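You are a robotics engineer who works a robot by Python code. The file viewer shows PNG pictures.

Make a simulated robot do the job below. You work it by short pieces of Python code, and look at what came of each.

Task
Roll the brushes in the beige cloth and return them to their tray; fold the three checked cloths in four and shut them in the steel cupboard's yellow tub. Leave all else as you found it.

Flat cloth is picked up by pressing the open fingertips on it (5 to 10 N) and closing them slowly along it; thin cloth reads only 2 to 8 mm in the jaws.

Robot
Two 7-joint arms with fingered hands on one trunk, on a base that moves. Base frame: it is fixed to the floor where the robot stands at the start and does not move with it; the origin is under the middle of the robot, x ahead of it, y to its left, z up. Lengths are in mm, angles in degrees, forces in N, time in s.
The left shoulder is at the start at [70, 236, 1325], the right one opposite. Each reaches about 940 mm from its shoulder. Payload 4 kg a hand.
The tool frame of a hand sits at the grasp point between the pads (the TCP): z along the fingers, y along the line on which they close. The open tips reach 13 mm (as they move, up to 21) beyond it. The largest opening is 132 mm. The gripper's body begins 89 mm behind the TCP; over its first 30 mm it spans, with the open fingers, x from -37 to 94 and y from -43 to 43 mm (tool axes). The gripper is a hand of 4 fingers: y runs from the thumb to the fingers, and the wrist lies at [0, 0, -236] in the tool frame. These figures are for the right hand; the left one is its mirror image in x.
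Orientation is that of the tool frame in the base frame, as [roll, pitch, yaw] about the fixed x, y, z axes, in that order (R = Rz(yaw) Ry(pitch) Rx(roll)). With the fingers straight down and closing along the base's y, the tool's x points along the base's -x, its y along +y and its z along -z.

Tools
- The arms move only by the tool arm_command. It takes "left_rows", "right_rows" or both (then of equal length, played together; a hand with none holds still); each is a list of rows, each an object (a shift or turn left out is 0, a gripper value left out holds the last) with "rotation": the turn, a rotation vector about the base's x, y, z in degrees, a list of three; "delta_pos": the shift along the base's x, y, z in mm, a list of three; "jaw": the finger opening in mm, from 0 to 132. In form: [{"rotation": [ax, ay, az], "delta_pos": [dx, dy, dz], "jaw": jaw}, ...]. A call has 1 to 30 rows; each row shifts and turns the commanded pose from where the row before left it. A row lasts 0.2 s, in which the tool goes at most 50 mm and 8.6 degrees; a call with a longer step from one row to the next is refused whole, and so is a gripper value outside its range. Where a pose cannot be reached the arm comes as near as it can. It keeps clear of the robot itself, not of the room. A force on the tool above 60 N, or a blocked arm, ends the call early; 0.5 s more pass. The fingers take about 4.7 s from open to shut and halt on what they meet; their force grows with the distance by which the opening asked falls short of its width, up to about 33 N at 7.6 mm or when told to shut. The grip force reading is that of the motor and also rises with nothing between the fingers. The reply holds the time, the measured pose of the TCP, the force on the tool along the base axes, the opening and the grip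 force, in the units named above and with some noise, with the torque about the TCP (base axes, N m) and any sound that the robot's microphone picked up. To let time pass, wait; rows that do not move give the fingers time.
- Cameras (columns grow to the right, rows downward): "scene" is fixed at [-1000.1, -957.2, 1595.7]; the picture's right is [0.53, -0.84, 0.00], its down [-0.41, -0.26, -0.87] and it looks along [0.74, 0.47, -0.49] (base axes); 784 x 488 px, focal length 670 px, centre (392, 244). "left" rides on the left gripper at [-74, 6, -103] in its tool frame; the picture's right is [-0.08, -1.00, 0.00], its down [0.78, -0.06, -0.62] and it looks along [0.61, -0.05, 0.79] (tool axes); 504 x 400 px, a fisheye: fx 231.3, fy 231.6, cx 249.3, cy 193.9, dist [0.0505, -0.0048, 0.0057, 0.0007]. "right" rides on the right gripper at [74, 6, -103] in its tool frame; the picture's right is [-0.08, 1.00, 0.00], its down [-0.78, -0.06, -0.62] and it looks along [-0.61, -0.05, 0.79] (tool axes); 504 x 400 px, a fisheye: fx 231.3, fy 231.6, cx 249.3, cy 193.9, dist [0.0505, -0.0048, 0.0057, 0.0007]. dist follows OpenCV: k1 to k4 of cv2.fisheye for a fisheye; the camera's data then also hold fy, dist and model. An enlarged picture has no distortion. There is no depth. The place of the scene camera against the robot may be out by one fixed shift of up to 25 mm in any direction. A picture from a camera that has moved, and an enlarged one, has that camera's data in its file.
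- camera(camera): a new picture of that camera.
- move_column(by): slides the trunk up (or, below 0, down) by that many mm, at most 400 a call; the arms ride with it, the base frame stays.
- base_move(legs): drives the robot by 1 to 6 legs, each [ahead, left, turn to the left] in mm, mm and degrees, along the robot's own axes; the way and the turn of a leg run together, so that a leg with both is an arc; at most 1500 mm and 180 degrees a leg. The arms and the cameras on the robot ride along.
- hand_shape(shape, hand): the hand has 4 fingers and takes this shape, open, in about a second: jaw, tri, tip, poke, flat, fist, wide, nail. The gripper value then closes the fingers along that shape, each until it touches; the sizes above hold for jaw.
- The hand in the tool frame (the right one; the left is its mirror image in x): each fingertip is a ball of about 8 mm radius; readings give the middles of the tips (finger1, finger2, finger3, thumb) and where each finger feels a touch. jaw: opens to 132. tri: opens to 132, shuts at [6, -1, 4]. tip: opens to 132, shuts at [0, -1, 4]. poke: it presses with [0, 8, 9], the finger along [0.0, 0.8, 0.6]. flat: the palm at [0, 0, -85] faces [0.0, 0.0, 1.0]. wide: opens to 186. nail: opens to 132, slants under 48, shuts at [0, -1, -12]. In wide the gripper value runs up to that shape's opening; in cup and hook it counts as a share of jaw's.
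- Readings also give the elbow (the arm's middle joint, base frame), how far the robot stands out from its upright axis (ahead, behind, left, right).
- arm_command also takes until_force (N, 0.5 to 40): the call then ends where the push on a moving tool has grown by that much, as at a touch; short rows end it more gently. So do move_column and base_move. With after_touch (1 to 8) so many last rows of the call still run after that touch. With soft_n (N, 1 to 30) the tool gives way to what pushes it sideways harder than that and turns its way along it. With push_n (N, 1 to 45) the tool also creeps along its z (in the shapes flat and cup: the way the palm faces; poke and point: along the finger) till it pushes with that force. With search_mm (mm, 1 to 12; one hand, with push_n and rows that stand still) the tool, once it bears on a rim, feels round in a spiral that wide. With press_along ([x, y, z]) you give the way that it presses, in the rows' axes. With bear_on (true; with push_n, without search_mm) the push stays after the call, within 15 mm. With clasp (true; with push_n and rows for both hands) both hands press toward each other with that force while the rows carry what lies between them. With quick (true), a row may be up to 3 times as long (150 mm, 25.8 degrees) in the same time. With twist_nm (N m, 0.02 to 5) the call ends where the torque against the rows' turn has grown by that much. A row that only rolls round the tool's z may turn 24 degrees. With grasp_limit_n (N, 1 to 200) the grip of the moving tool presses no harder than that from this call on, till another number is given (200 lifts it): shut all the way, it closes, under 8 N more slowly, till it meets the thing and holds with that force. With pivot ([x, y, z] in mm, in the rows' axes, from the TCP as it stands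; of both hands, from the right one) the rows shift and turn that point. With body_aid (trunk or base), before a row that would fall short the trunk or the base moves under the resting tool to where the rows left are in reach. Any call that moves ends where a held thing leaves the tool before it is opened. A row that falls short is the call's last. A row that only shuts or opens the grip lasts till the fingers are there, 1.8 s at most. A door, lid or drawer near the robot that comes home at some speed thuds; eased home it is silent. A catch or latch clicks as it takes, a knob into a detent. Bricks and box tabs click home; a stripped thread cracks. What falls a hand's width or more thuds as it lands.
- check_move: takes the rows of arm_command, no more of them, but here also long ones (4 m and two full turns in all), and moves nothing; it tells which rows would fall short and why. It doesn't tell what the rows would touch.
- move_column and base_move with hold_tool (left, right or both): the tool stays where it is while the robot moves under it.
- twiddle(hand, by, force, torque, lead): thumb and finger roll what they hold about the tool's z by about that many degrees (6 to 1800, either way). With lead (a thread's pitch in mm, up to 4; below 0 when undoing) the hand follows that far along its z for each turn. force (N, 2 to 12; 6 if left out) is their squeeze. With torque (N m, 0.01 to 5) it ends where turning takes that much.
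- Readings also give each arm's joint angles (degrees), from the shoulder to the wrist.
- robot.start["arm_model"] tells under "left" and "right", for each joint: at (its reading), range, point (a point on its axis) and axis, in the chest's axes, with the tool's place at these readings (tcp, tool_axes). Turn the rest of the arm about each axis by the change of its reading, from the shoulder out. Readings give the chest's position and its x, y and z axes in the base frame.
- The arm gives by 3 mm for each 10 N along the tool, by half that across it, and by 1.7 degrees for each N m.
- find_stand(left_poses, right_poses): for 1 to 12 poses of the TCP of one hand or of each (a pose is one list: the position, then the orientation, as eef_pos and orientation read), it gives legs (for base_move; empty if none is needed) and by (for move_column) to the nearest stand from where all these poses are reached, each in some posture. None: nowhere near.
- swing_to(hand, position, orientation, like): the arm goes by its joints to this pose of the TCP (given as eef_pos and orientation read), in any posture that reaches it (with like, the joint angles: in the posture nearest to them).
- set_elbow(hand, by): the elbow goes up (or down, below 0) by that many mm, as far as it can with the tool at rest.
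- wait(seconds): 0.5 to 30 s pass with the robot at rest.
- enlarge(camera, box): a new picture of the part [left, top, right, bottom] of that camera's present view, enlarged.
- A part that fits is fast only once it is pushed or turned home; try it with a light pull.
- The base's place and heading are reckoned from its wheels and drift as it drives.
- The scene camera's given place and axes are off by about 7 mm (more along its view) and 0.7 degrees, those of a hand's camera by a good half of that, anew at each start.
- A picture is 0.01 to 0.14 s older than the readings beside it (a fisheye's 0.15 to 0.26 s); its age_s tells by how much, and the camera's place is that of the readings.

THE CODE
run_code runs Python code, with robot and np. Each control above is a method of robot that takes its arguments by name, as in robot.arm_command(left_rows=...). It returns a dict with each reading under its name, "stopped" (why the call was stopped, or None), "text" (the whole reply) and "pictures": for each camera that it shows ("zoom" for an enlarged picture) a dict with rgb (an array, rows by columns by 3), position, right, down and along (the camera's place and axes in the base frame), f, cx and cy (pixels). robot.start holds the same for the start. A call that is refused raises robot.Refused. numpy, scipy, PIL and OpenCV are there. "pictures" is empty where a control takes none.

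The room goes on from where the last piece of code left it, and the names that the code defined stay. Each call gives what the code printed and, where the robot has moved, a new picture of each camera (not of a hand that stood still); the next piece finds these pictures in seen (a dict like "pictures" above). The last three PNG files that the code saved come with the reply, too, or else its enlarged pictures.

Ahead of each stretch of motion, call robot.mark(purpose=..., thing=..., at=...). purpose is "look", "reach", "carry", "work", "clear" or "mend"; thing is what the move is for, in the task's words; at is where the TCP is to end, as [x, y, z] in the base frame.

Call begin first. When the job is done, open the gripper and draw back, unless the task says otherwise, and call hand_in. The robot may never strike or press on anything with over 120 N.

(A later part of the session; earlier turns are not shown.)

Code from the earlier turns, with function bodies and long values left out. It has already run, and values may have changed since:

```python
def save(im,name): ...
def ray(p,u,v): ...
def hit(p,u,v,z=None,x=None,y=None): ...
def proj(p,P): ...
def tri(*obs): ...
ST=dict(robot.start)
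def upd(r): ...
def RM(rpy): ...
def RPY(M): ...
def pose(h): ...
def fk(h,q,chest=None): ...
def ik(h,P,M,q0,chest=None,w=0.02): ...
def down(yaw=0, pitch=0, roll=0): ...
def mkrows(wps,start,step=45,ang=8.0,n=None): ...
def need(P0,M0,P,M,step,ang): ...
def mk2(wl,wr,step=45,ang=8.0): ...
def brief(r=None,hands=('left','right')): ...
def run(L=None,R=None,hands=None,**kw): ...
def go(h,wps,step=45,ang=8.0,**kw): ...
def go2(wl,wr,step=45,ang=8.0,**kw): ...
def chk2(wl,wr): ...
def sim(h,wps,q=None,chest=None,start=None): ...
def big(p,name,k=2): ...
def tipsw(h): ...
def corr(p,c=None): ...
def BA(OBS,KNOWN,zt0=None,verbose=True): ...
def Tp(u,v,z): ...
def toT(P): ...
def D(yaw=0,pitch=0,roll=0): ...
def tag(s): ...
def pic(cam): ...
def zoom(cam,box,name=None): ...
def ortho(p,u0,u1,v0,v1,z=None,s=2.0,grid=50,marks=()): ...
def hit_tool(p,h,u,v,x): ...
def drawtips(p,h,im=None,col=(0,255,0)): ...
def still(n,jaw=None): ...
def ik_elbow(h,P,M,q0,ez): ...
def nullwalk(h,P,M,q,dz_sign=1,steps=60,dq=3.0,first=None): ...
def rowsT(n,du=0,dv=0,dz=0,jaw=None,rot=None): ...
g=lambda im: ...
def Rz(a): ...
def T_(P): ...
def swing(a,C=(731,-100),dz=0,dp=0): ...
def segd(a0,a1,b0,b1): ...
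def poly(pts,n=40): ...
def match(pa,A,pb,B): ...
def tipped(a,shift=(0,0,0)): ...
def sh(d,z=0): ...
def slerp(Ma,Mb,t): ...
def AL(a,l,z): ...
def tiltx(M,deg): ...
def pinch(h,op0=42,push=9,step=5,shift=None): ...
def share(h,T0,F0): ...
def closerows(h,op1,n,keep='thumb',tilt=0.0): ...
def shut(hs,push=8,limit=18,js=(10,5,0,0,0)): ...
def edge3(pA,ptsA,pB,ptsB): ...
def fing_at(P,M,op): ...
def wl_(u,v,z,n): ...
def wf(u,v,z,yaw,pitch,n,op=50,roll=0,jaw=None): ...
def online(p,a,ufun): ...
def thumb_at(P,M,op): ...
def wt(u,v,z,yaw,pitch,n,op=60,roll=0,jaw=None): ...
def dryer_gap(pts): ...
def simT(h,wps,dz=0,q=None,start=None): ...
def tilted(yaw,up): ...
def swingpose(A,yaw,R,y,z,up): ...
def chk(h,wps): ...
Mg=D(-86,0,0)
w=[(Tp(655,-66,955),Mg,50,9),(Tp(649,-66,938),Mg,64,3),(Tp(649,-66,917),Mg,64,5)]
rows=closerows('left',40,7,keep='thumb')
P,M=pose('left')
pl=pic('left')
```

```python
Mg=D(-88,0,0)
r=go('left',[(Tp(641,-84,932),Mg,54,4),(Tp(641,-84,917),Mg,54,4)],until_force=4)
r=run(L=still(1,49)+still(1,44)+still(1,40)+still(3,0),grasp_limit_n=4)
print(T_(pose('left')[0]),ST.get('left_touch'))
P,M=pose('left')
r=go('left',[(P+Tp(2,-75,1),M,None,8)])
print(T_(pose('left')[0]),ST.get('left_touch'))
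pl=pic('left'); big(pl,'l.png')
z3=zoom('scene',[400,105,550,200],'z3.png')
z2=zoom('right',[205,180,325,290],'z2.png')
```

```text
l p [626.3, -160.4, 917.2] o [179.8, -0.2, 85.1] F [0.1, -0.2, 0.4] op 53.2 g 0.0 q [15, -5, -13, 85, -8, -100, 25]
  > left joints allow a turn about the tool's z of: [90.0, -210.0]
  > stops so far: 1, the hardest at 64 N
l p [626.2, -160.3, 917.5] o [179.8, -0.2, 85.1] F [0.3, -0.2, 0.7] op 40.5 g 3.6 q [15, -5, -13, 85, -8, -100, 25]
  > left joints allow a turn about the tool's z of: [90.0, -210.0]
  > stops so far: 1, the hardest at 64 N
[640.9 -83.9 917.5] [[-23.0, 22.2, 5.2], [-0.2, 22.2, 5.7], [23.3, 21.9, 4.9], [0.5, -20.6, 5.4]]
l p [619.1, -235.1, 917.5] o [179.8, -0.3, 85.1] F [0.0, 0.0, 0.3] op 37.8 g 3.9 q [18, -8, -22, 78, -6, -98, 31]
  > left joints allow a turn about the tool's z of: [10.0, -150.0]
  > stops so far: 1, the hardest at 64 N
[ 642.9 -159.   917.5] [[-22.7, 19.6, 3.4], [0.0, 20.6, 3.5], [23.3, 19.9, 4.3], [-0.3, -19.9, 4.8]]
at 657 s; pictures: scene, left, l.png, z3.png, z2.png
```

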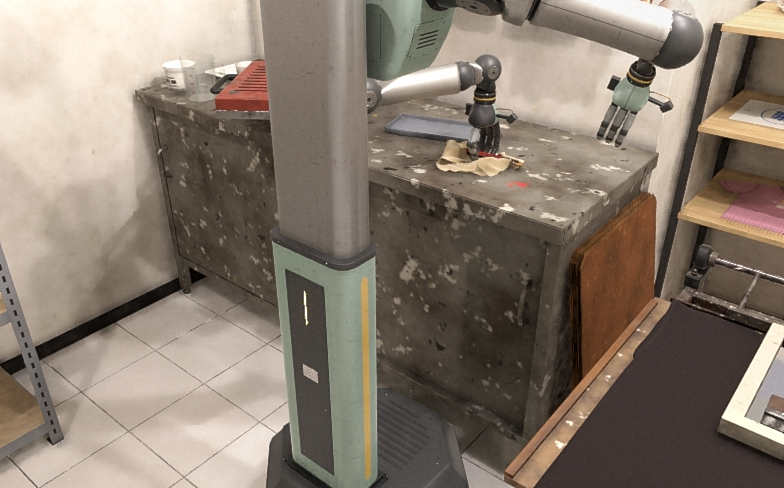

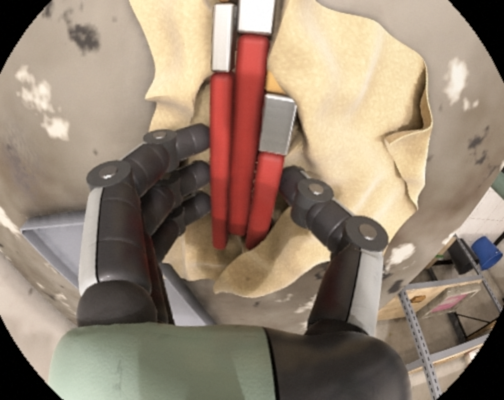

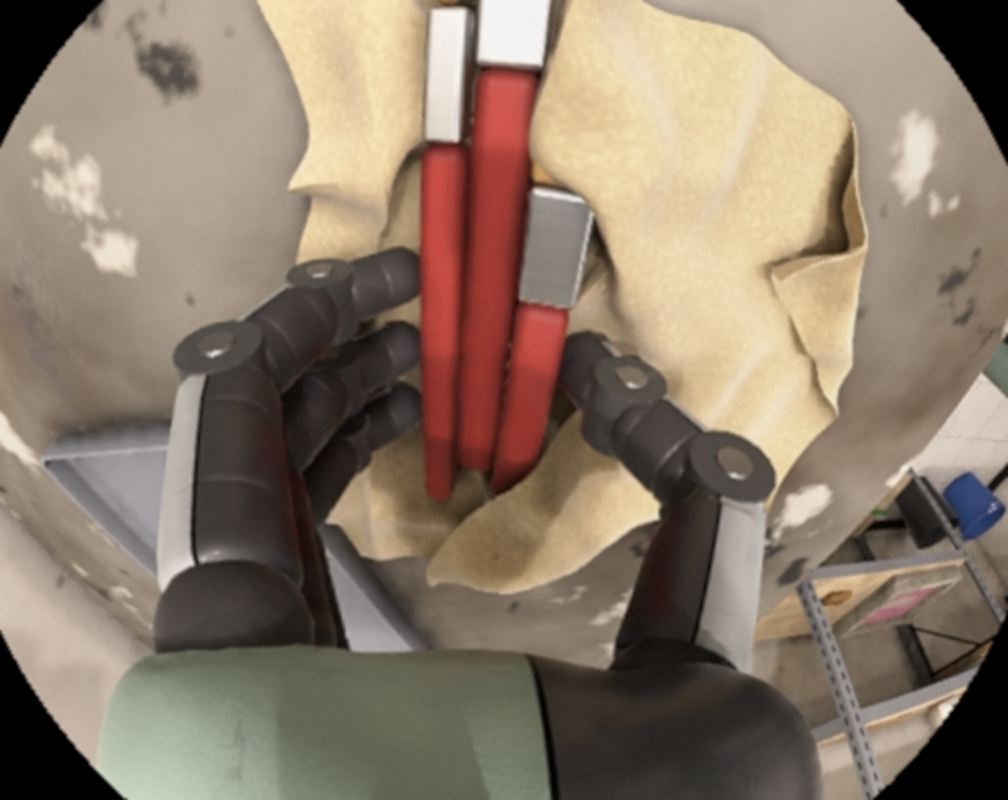

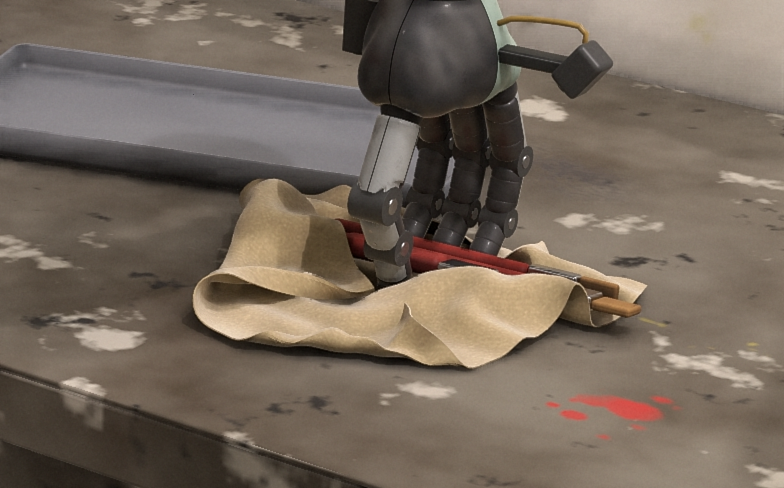

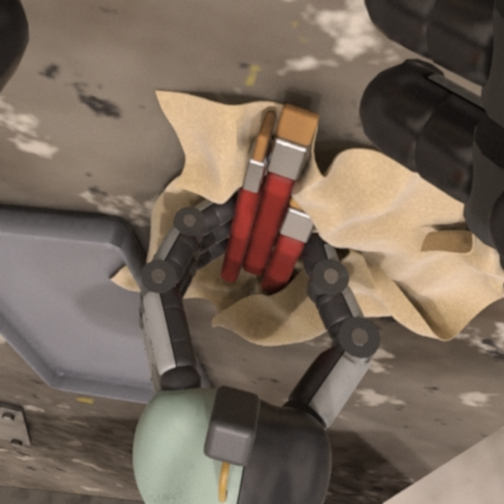

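```python
P,M=pose('left')
r=go('left',[(P,M,47,2),(P+Tp(0,0,1),M,52,2)])
wl=[(P+Tp(0,0,45),M,None,3),(Tp(680,-90,985),D(-60,2,0),30,5),(Tp(725,-15,968),D(-10,0,0),12,7),(None,None,None,3)]
wr=[(Tp(680,-470,1040),D(98,8,14),None,3),(Tp(660,-340,1010),D(95,3,6),54,5),(Tp(645,-215,985),D(92,0,0),54,7),(Tp(643,-178,962),D(92,0,0),54,3)]
r=chk2(wl,wr)
if 'every row' in r['text']:
    robot.mark(purpose='mend',thing='brushes',at=Tp(643,-172,918).tolist())
    r=go2(wl,wr)
    pl=pic('left'); pr=pic('right')
    save(ortho(pl,600,860,-140,160,z=908,s=2.5,marks=[T_(p) for p in tipsw('left')]),'b.png')
    save(ortho(pr,460,740,-320,0,z=910,s=3,marks=[T_(p) for p in tipsw('right')]),'a.png')
```

```text
l p [618.6, -234.3, 918.9] o [179.8, -0.2, 85.1] F [-0.1, -0.4, 0.0] op 51.8 g 0.1 q [18, -8, -22, 79, -6, -98, 31]
  > left joints allow a turn about the tool's z of: [0.0, -180.0]
  > stops so far: 1, the hardest at 64 N
every row is in reach
left fingertips at the last pose, as now bent (base frame): [[750.0, -77.0, 963.0], [728.0, -70.0, 963.0], [706.0, -63.0, 963.0], [708.0, -136.0, 965.0]]
right fingertips at the last pose, as now bent (base frame): [[582.0, -274.0, 957.0], [584.0, -251.0, 957.0], [586.0, -228.0, 957.0], [652.0, -257.0, 959.0]]
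l p [718.3, -102.3, 967.1] o [-180.0, 0.5, 163.2] F [-1.2, 0.4, 0.9] op 12.8 g 0.2 q [29, -2, -13, 74, 23, -103, 70]
r p [617.3, -254.1, 962.3] o [179.9, -0.1, -94.6] F [-0.3, -0.1, 0.1] op 53.8 g 0.0 q [78, 4, -103, 69, -72, -7, -27]
  > left joints allow a turn about the tool's z of: [320.0, -150.0]
  > right joints allow a turn about the tool's z of: [200.0, -170.0]
  > stops so far: 1, the hardest at 64 N
at 666 s; pictures: scene, right, left, b.png, a.png
```

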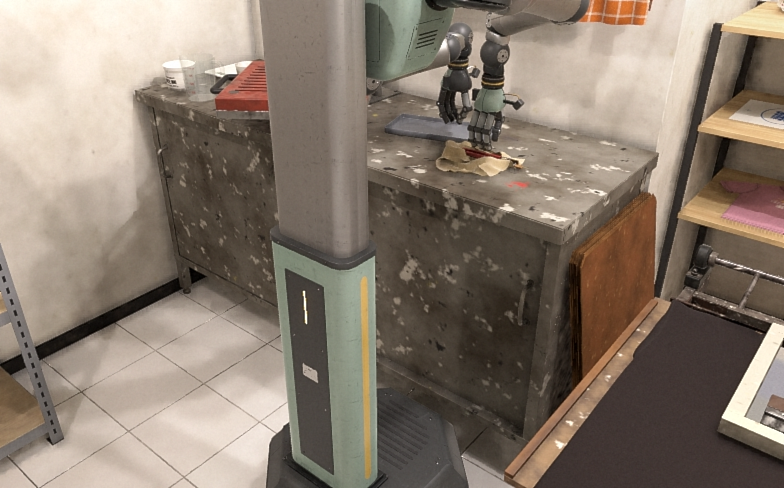

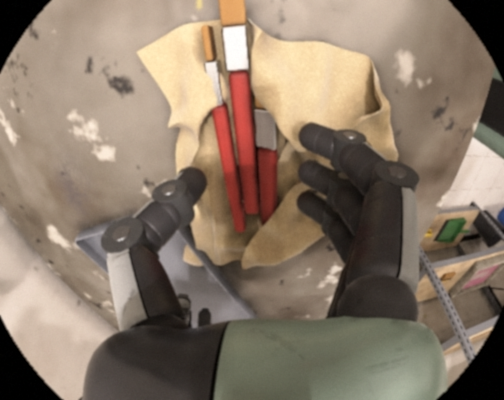

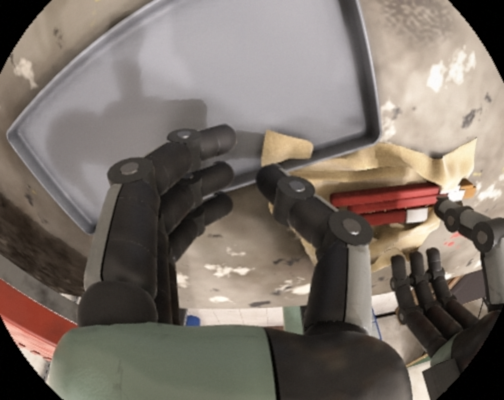

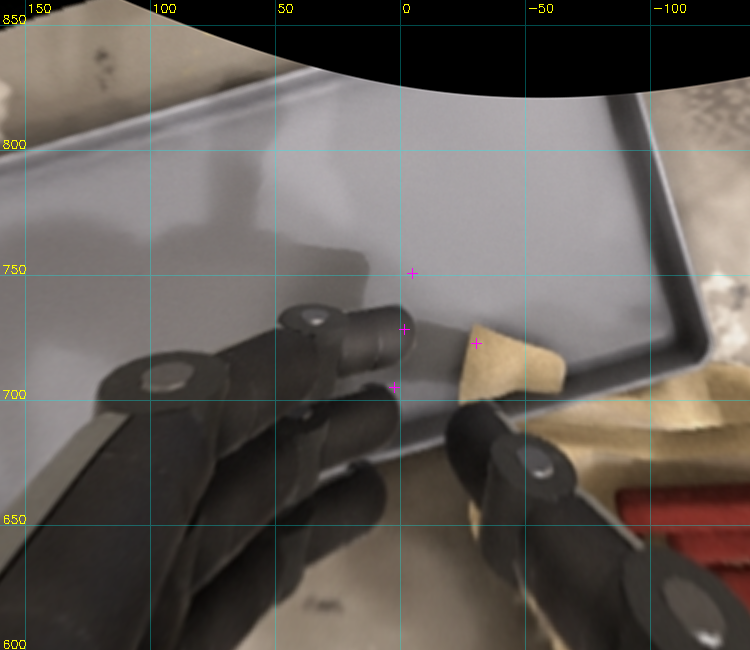

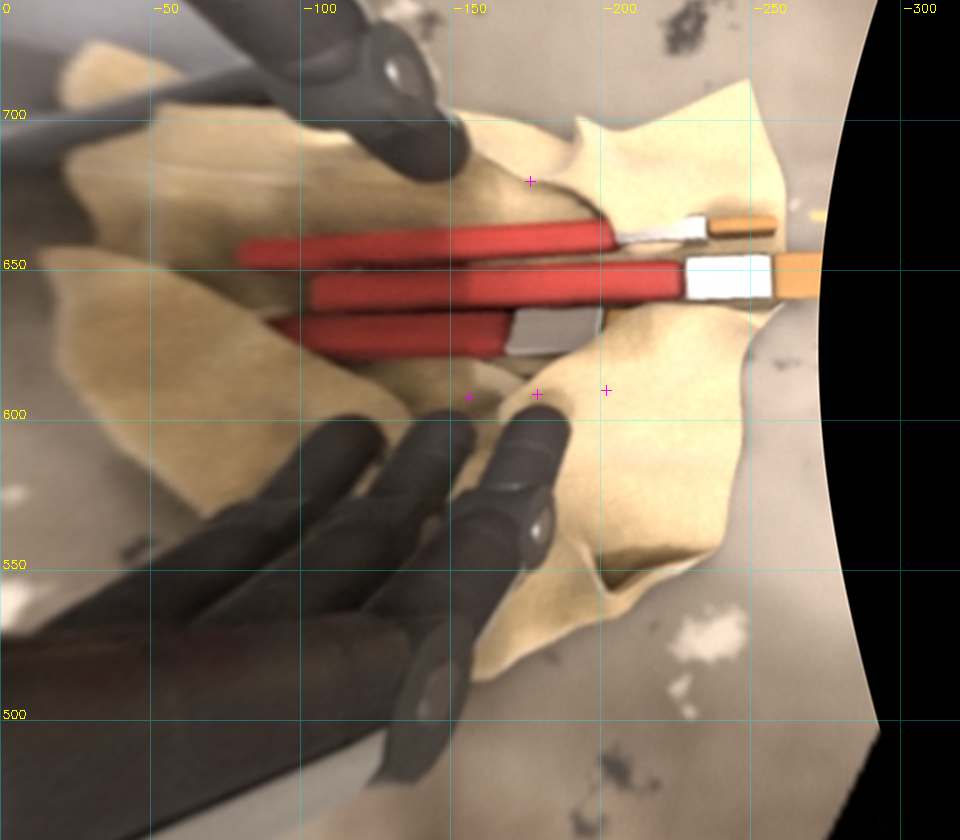

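```python
Mr=D(91,0,0)
wl=[(Tp(738,-14,940),D(-10,0,0),None,3),(Tp(738,-14,922),D(-10,0,0),None,4)]
wr=[(Tp(643,-150,940),Mr,48,3),(Tp(643,-150,918),Mr,48,4)]
r=go2(wl,wr,until_force=5)
r=run(L=still(4),push_n=12,bear_on=True)
r=run(R=closerows('right',40,3,keep='fingers')+still(3,0),grasp_limit_n=6)
print(T_(pose('left')[0]),T_(pose('right')[0]),ST.get('right_touch'))
P,M=pose('right')
r=go('right',[(P+Tp(0,-55,1),M,None,7)],until_force=5); brief(None,['left'])
print(T_(pose('right')[0]),ST.get('right_touch'))
pl=pic('left'); pr=pic('right'); big(pr,'r.png')
z1=zoom('left',[240,100,500,300],'z1.png')
z3=zoom('scene',[420,105,570,200],'z3.png')
```

```text
l p [731.3, -102.8, 922.9] o [-179.8, -0.3, 163.1] F [0.1, -0.1, -0.1] op 12.8 g 0.0 q [31, -4, -10, 63, 22, -94, 69]
r p [620.6, -226.0, 919.1] o [179.9, 0.2, -96.1] F [-0.1, -0.1, 1.9] op 48.0 g 0.1 q [73, -2, -106, 58, -68, -7, -30]
  > left joints allow a turn about the tool's z of: [360.0, -130.0]
  > right joints allow a turn about the tool's z of: [220.0, -170.0]
  > stops so far: 1, the hardest at 64 N
l p [731.6, -102.6, 919.3] o [-179.8, -0.1, 163.1] F [-2.6, 1.6, 13.7] op 12.0 g 0.0 q [31, -4, -9, 61, 22, -93, 68]
  > left joints allow a turn about the tool's z of: [360.0, -150.0]
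  > stops so far: 1, the hardest at 64 N
STOPPED: stopped in row 6 (right hand): the held thing left the tool; the commanded pose is now the measured one
r p [615.7, -225.8, 918.6] o [-180.0, 0.2, -96.1] F [0.0, 0.1, 1.4] op 38.5 g 6.5 q [73, -2, -106, 59, -68, -7, -29]
  > right joints allow a turn about the tool's z of: [220.0, -170.0]
  > stops so far: 1, the hardest at 64 N
  > stopped in row 6 (right hand): the held thing left the tool; the commanded pose is now the measured one
[738.5 -14.5 919.5] [ 638.4 -150.2  918.6] [[25.8, 20.3, 4.9], [-0.5, 20.1, 6.6], [-22.7, 21.0, 6.3], [0.5, -20.7, 1.7]]
STOPPED: stopped in row 7 (right hand): the force on the tool changed by as much as was asked; the commanded pose now lies on the row's line, as far along as the tool got
r p [611.0, -264.2, 919.2] o [-180.0, 0.4, -95.8] F [0.1, 0.1, 0.7] op 38.5 g 6.0 q [74, 5, -105, 66, -68, -8, -30]
  > right joints allow a turn about the tool's z of: [210.0, -170.0]
  > stops so far: 1, the hardest at 64 N
  > stopped in row 7 (right hand): the force on the tool changed by as much as was asked; the commanded pose now lies on the row's line, as far along as the tool got
l p [731.9, -104.7, 919.6] o [-179.4, 0.0, 163.0] F [-1.8, -1.4, 12.2] op 12.8 g 0.1 q [31, -5, -9, 61, 22, -93, 68]
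[ 638.3 -188.9  919.2] [[23.7, 18.6, 4.9], [0.3, 19.9, 5.2], [-23.0, 22.0, 4.7], [0.5, -20.1, 2.7]]
at 676 s; pictures: scene, right, left, r.png, z1.png, z3.png
```

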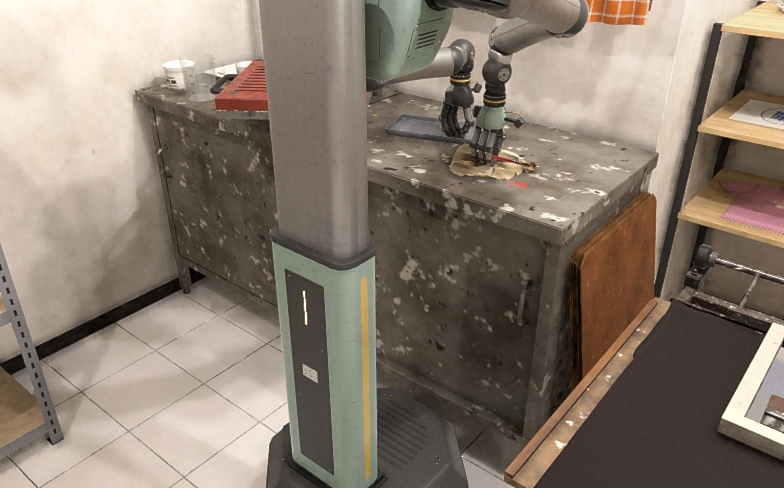

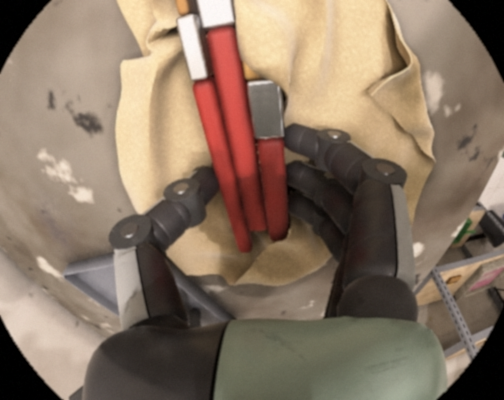

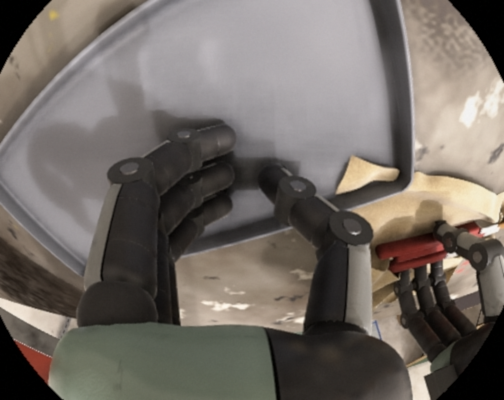

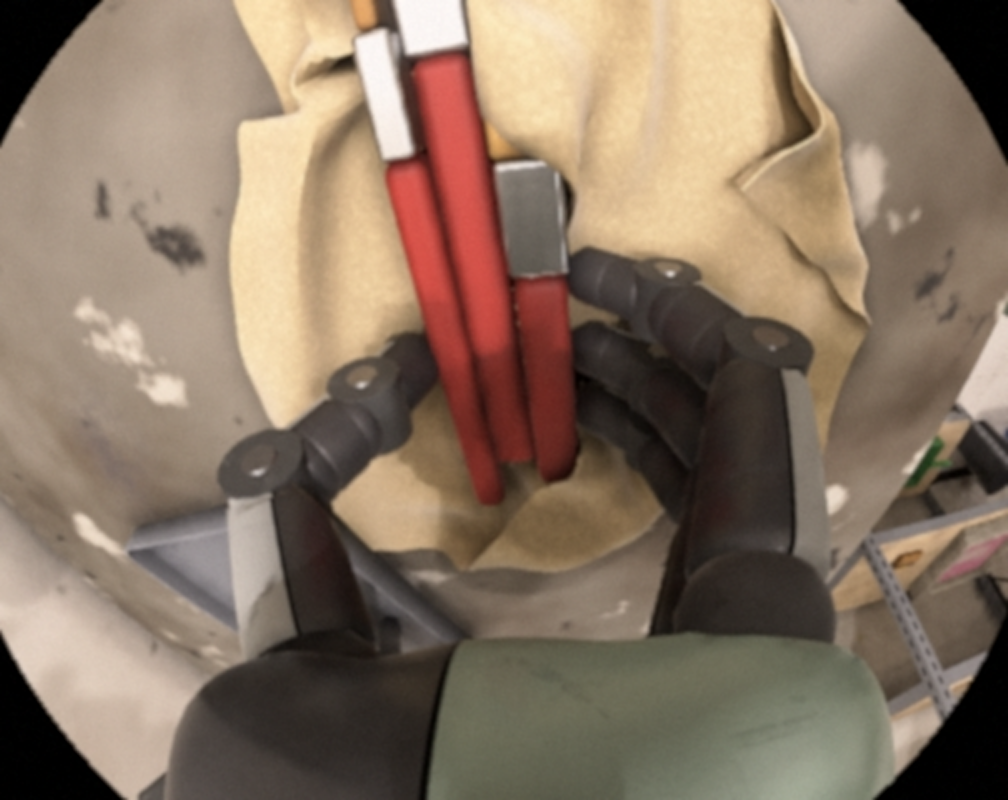

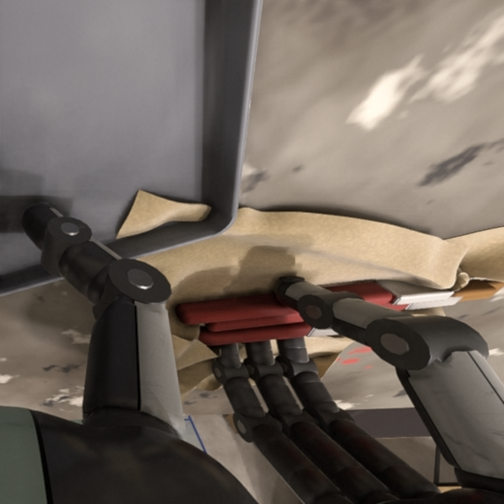

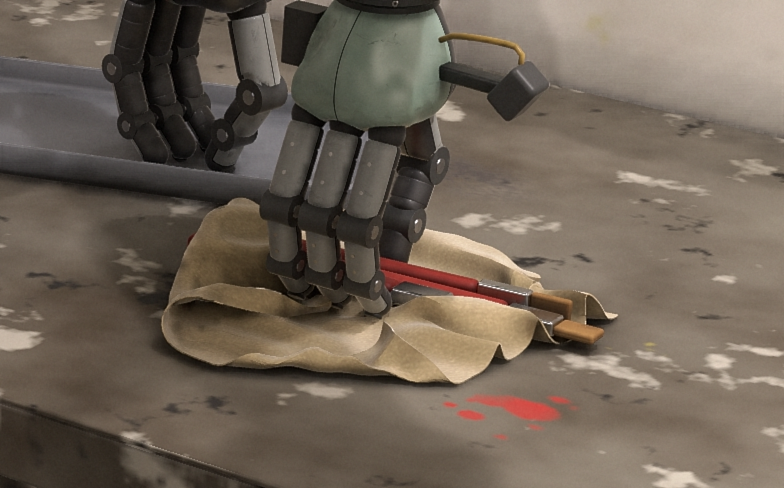

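```python
P,M=pose('right')
r=go('right',[(P+Tp(0,-40,0.5),M,None,7)],until_force=9); brief(None,['left'])
print(T_(pose('right')[0]),ST.get('right_touch'))
pl=pic('left'); pr=pic('right'); big(pr,'r.png')
z1=zoom('left',[300,120,500,300],'z1.png')
z3=zoom('scene',[430,105,580,200],'z3.png')
```

```text
STOPPED: stopped in row 4 (right hand): the held thing left the tool; the commanded pose is now the measured one
r p [609.3, -281.9, 919.3] o [-179.9, 0.4, -95.8] F [0.8, 1.8, 0.4] op 38.0 g 6.1 q [74, 8, -105, 69, -68, -9, -30]
  > right joints allow a turn about the tool's z of: [210.0, -170.0]
  > stops so far: 1, the hardest at 64 N
  > stopped in row 4 (right hand): the held thing left the tool; the commanded pose is now the measured one
l p [732.6, -103.1, 919.4] o [-179.7, 0.0, 163.1] F [0.0, 0.4, 12.0] op 12.5 g 0.1 q [31, -4, -9, 61, 22, -93, 68]
[ 638.8 -206.7  919.3] [[24.0, 18.5, 5.1], [-0.4, 20.2, 5.1], [-23.4, 20.5, 4.7], [0.6, -20.0, 3.9]]
at 682 s; pictures: scene, right, r.png, z1.png, z3.png
```

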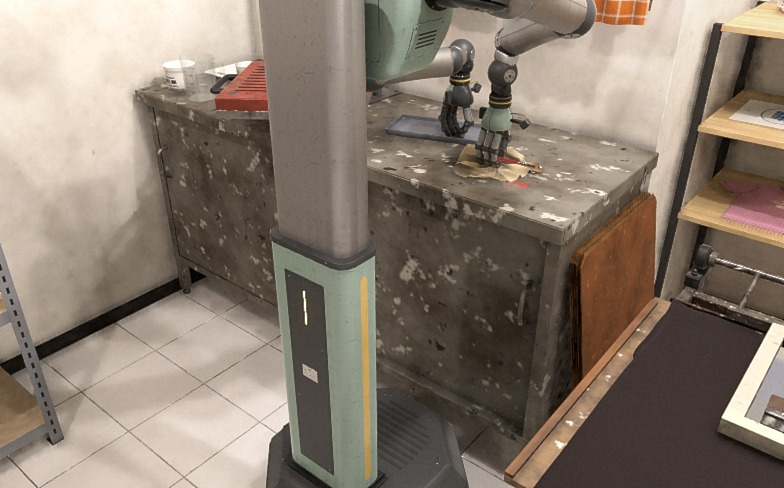

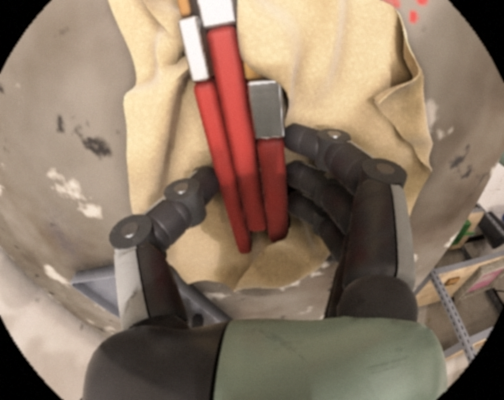

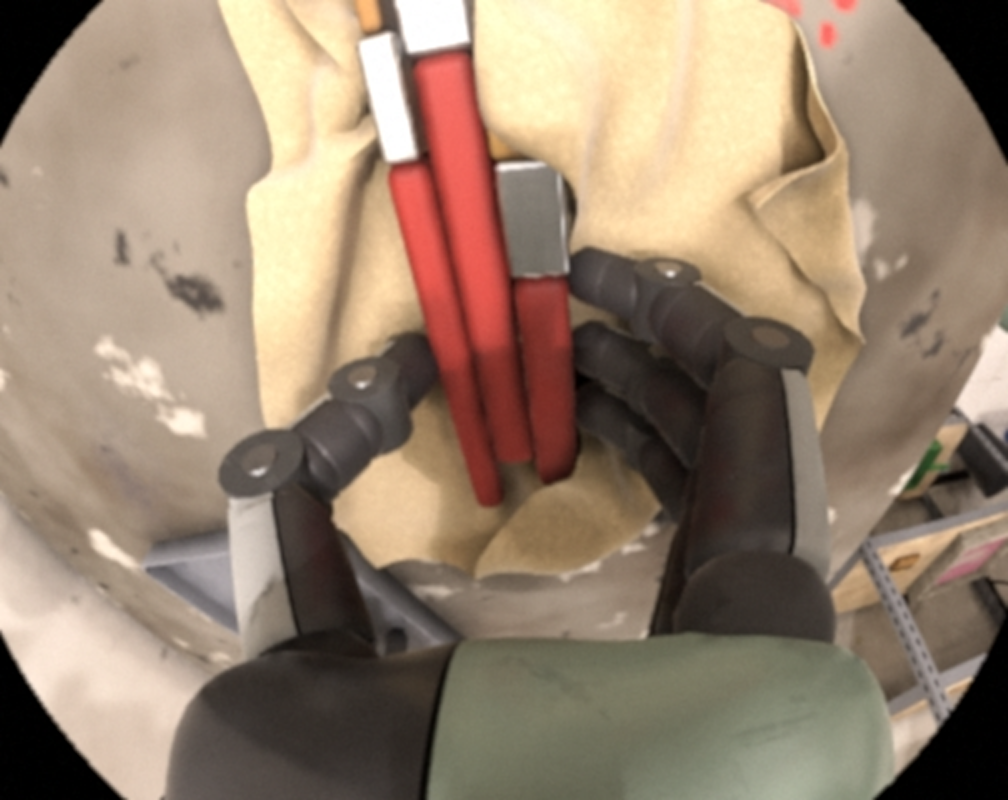

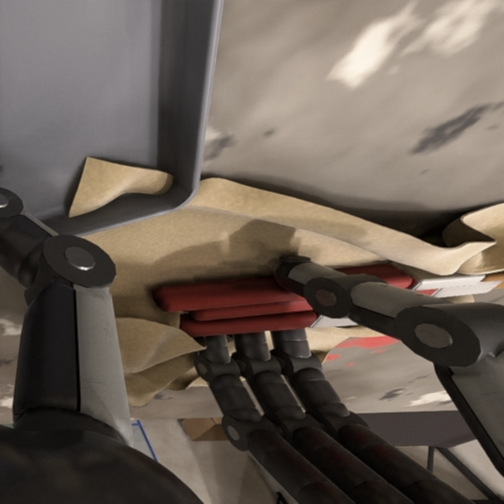

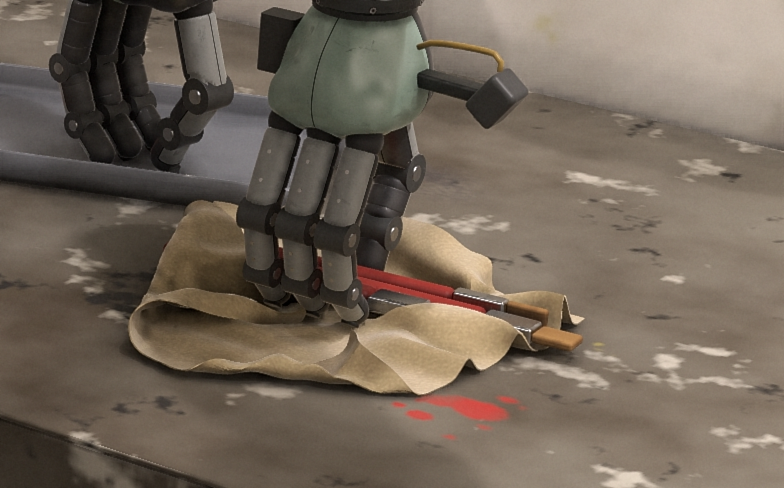

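```python
P,M=pose('right')
r=go('right',[(P+Tp(0,-36,0.5),M,None,7)],until_force=8); brief(None,['left'])
print(T_(pose('right')[0]),ST.get('right_touch'))
pl=pic('left'); pr=pic('right'); big(pr,'r.png')
z1=zoom('left',[300,120,500,300],'z1.png')
z3=zoom('scene',[430,105,580,200],'z3.png')
```

```text
r p [604.9, -317.7, 920.5] o [-179.9, 0.4, -95.8] F [0.5, 1.0, 1.1] op 38.0 g 6.1 q [74, 13, -105, 73, -67, -9, -31]
  > right joints allow a turn about the tool's z of: [210.0, -160.0]
  > stops so far: 1, the hardest at 64 N
l p [732.6, -103.8, 919.4] o [-179.6, 0.1, 163.1] F [-0.4, 0.2, 11.6] op 11.8 g 0.0 q [31, -5, -9, 62, 22, -93, 68]
[ 638.7 -242.7  920.5] [[25.1, 18.8, 5.1], [-0.1, 19.9, 4.9], [-23.5, 19.9, 5.0], [0.5, -19.8, 2.4]]
at 689 s; pictures: scene, right, r.png, z1.png, z3.png
```

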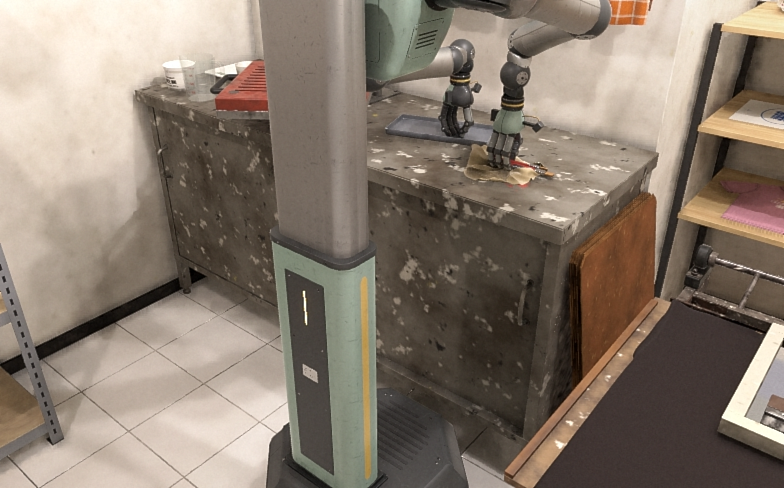

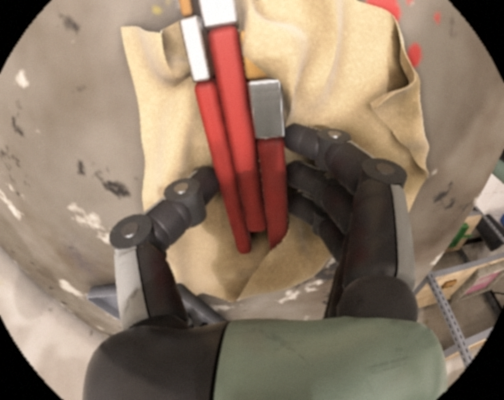

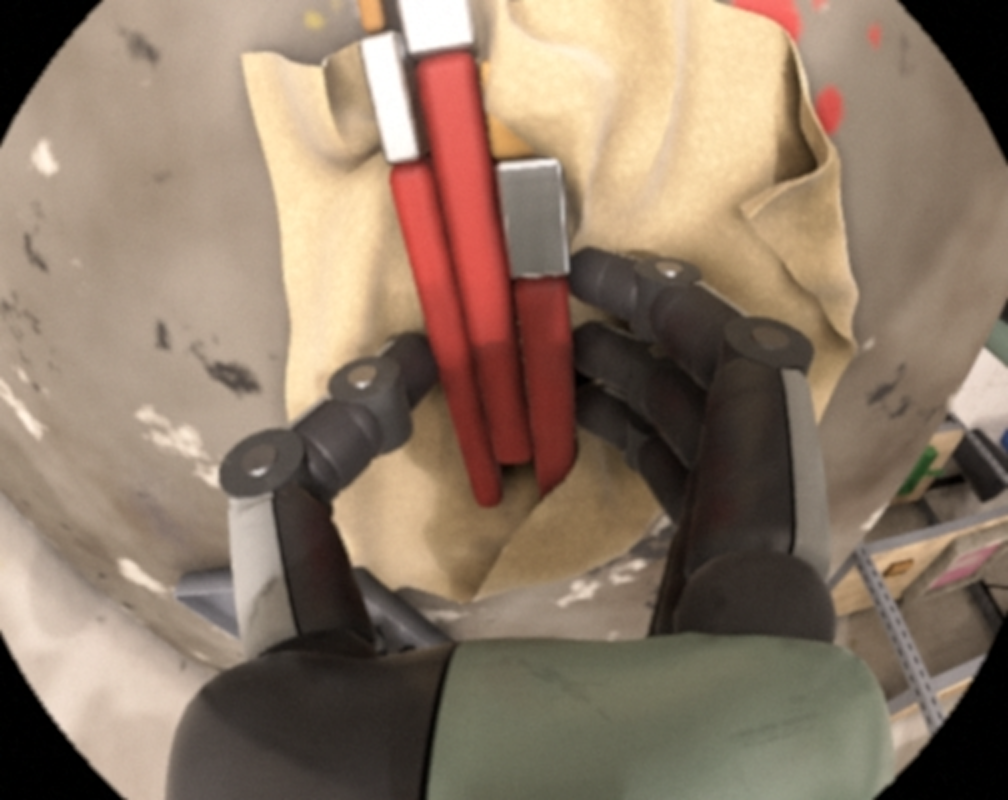

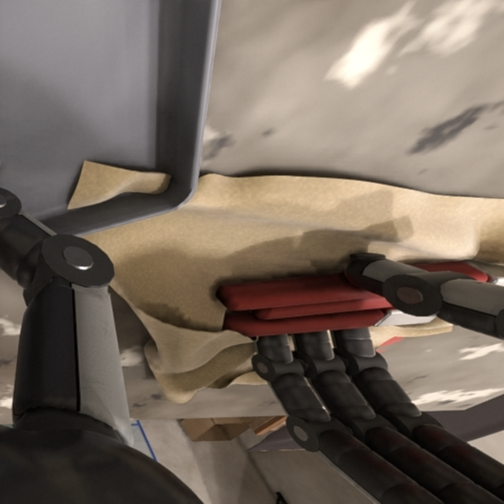

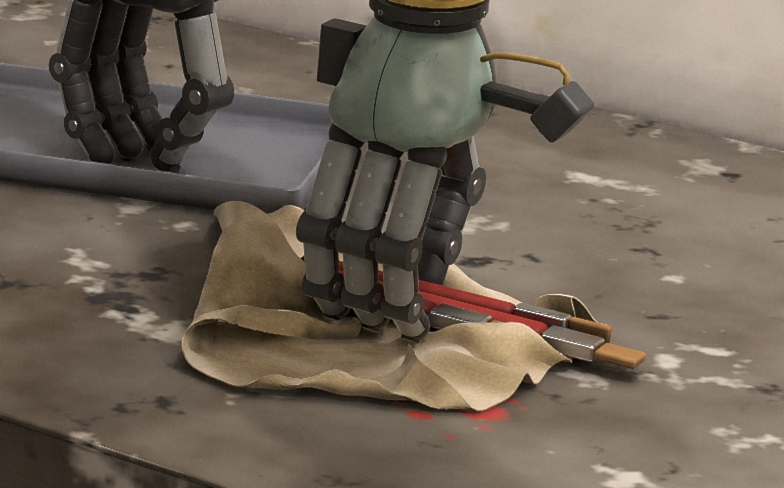

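```python
P,M=pose('right')
r=go('right',[(P+Tp(4,-75,0.5),M,None,12)],until_force=7); brief(None,['left'])
print(T_(pose('right')[0]),ST.get('right_touch'))
pl=pic('left'); pr=pic('right'); big(pr,'r.png')
z3=zoom('scene',[440,110,590,205],'z3.png')
```

```text
r p [600.8, -391.1, 922.6] o [180.0, 0.6, -95.8] F [-0.5, 3.2, 8.3] op 34.5 g 5.2 q [75, 23, -106, 78, -66, -9, -36]
  > right joints allow a turn about the tool's z of: [220.0, -150.0]
  > stops so far: 1, the hardest at 64 N
l p [732.5, -103.7, 919.0] o [-179.6, 0.1, 163.1] F [0.9, -0.2, 10.2] op 13.8 g 0.0 q [31, -5, -9, 61, 22, -93, 68]
[ 643.4 -316.1  922.6] [[19.9, 21.3, 12.0], [0.1, 21.1, 11.0], [-22.6, 21.0, 9.1], [-0.6, -19.2, 5.7]]
at 697 s; pictures: scene, right, r.png, z3.png
```

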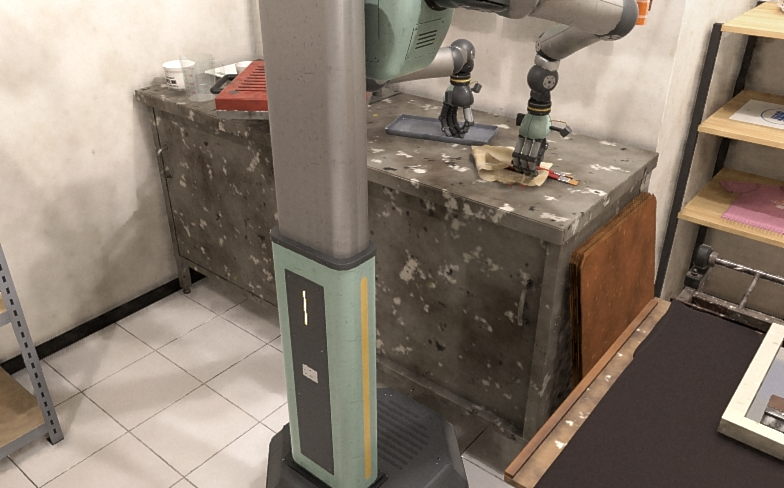

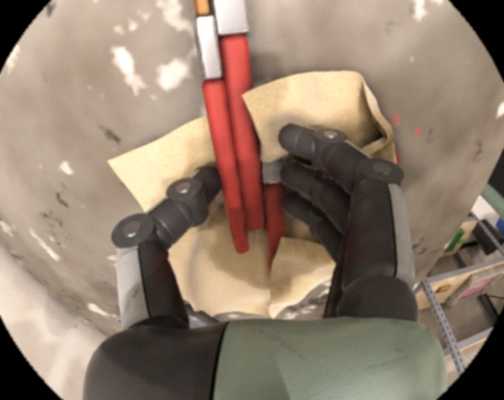

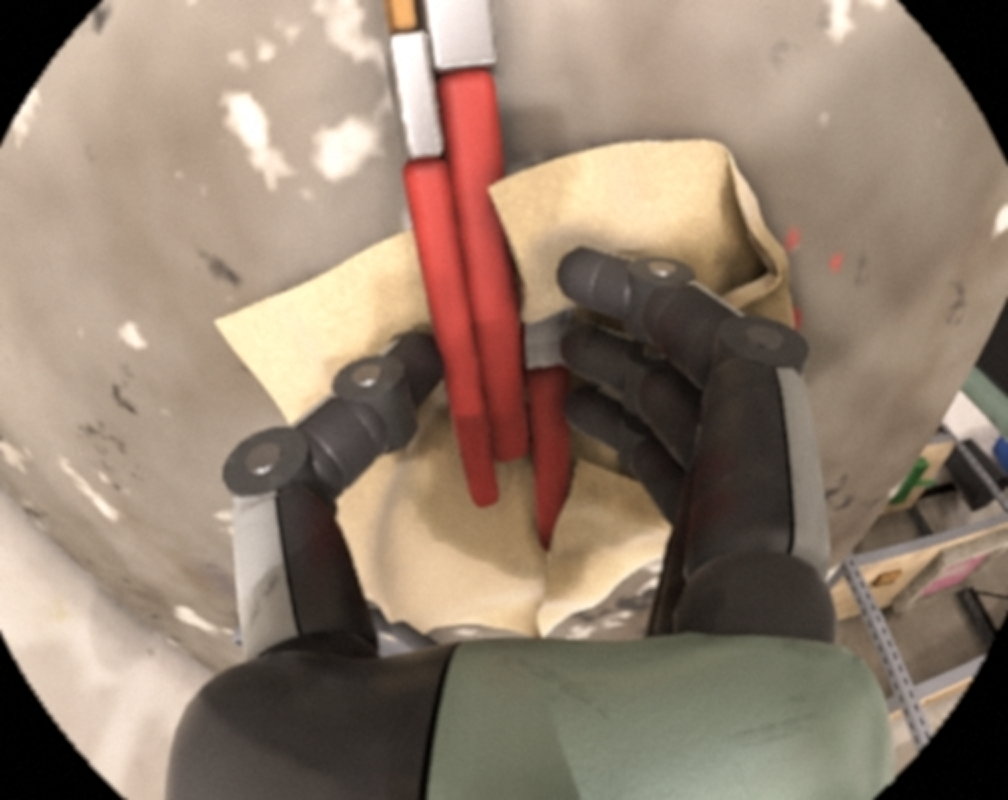

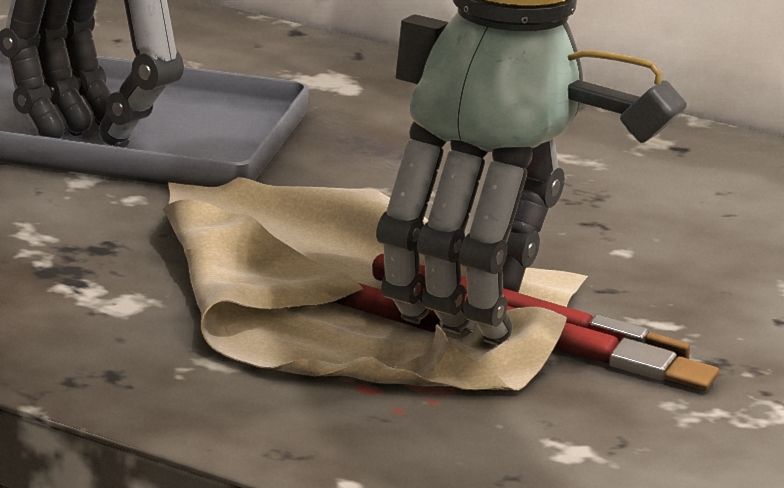

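```python
big(pl,'l.png')
z1=zoom('left',[300,120,500,300],'z1.png')
z4=zoom('scene',[455,125,515,163],'z4.png')
```

```text
at 698 s; pictures: l.png, z1.png, z4.png
```

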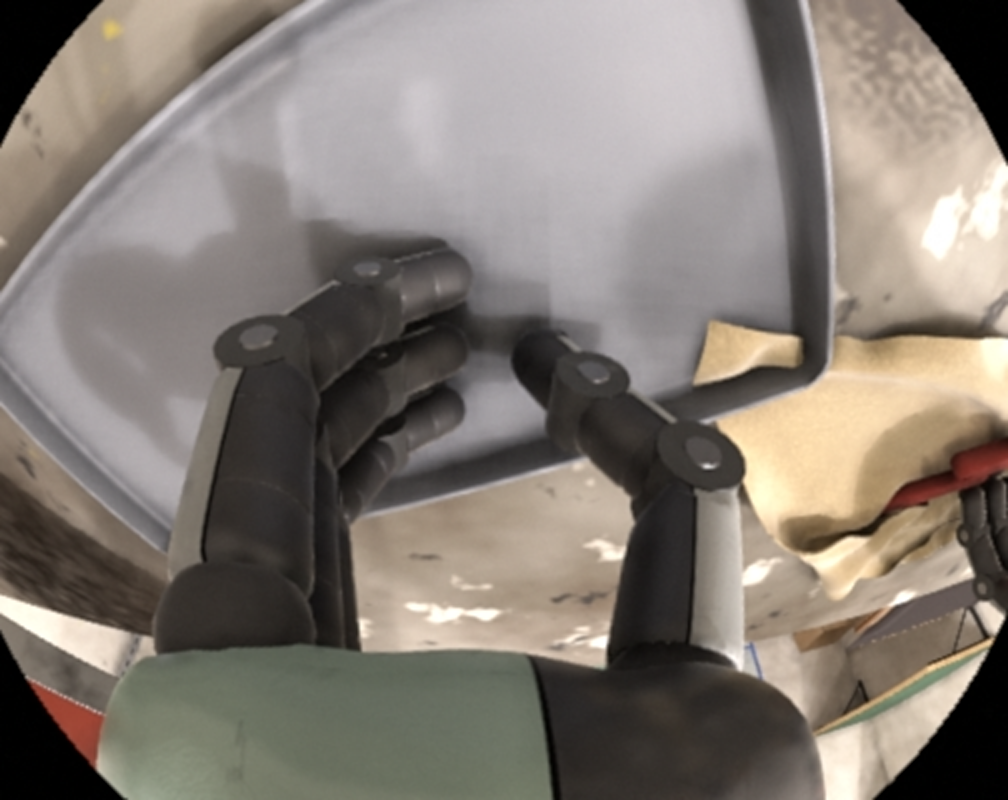

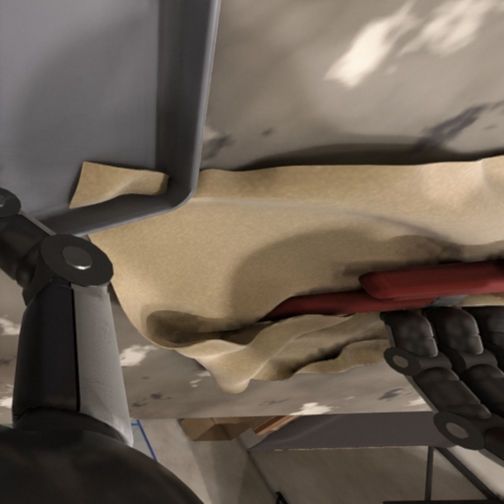

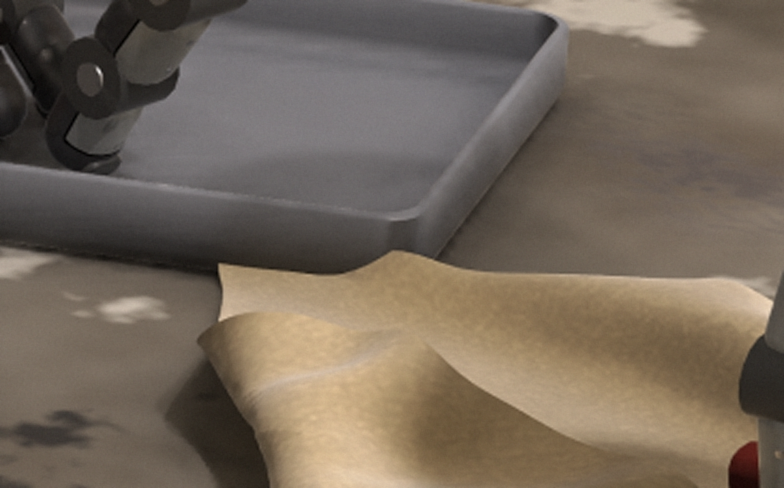

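```python
P,M=pose('right')
r=go('right',[(P+Tp(0,0,2),M,42,2),(P+Tp(0,0,4),M,48,2)])
r=go('right',[(P+Tp(0,0,35),M,None,2),(Tp(652,-368,958),D(93,0,0),44,3)])
pr=pic('right'); big(pr,'r.png')
save(ortho(pr,480,760,-480,-140,z=910,s=2.8,marks=[T_(p) for p in tipsw('right')]),'a.png')
z3=zoom('scene',[465,120,595,205],'z3.png')
```

```text
r p [600.5, -391.4, 923.3] o [-179.9, 0.4, -95.9] F [-0.3, 0.0, -0.2] op 49.0 g 0.1 q [75, 23, -106, 79, -66, -9, -36]
  > right joints allow a turn about the tool's z of: [220.0, -150.0]
  > stops so far: 1, the hardest at 64 N
r p [603.4, -443.8, 958.3] o [-179.9, -0.1, -94.0] F [-0.1, 0.2, -0.3] op 44.0 g 0.1 q [79, 30, -105, 83, -68, -8, -40]
  > right joints allow a turn about the tool's z of: [220.0, -150.0]
  > stops so far: 1, the hardest at 64 N
at 701 s; pictures: scene, right, r.png, a.png, z3.png
```

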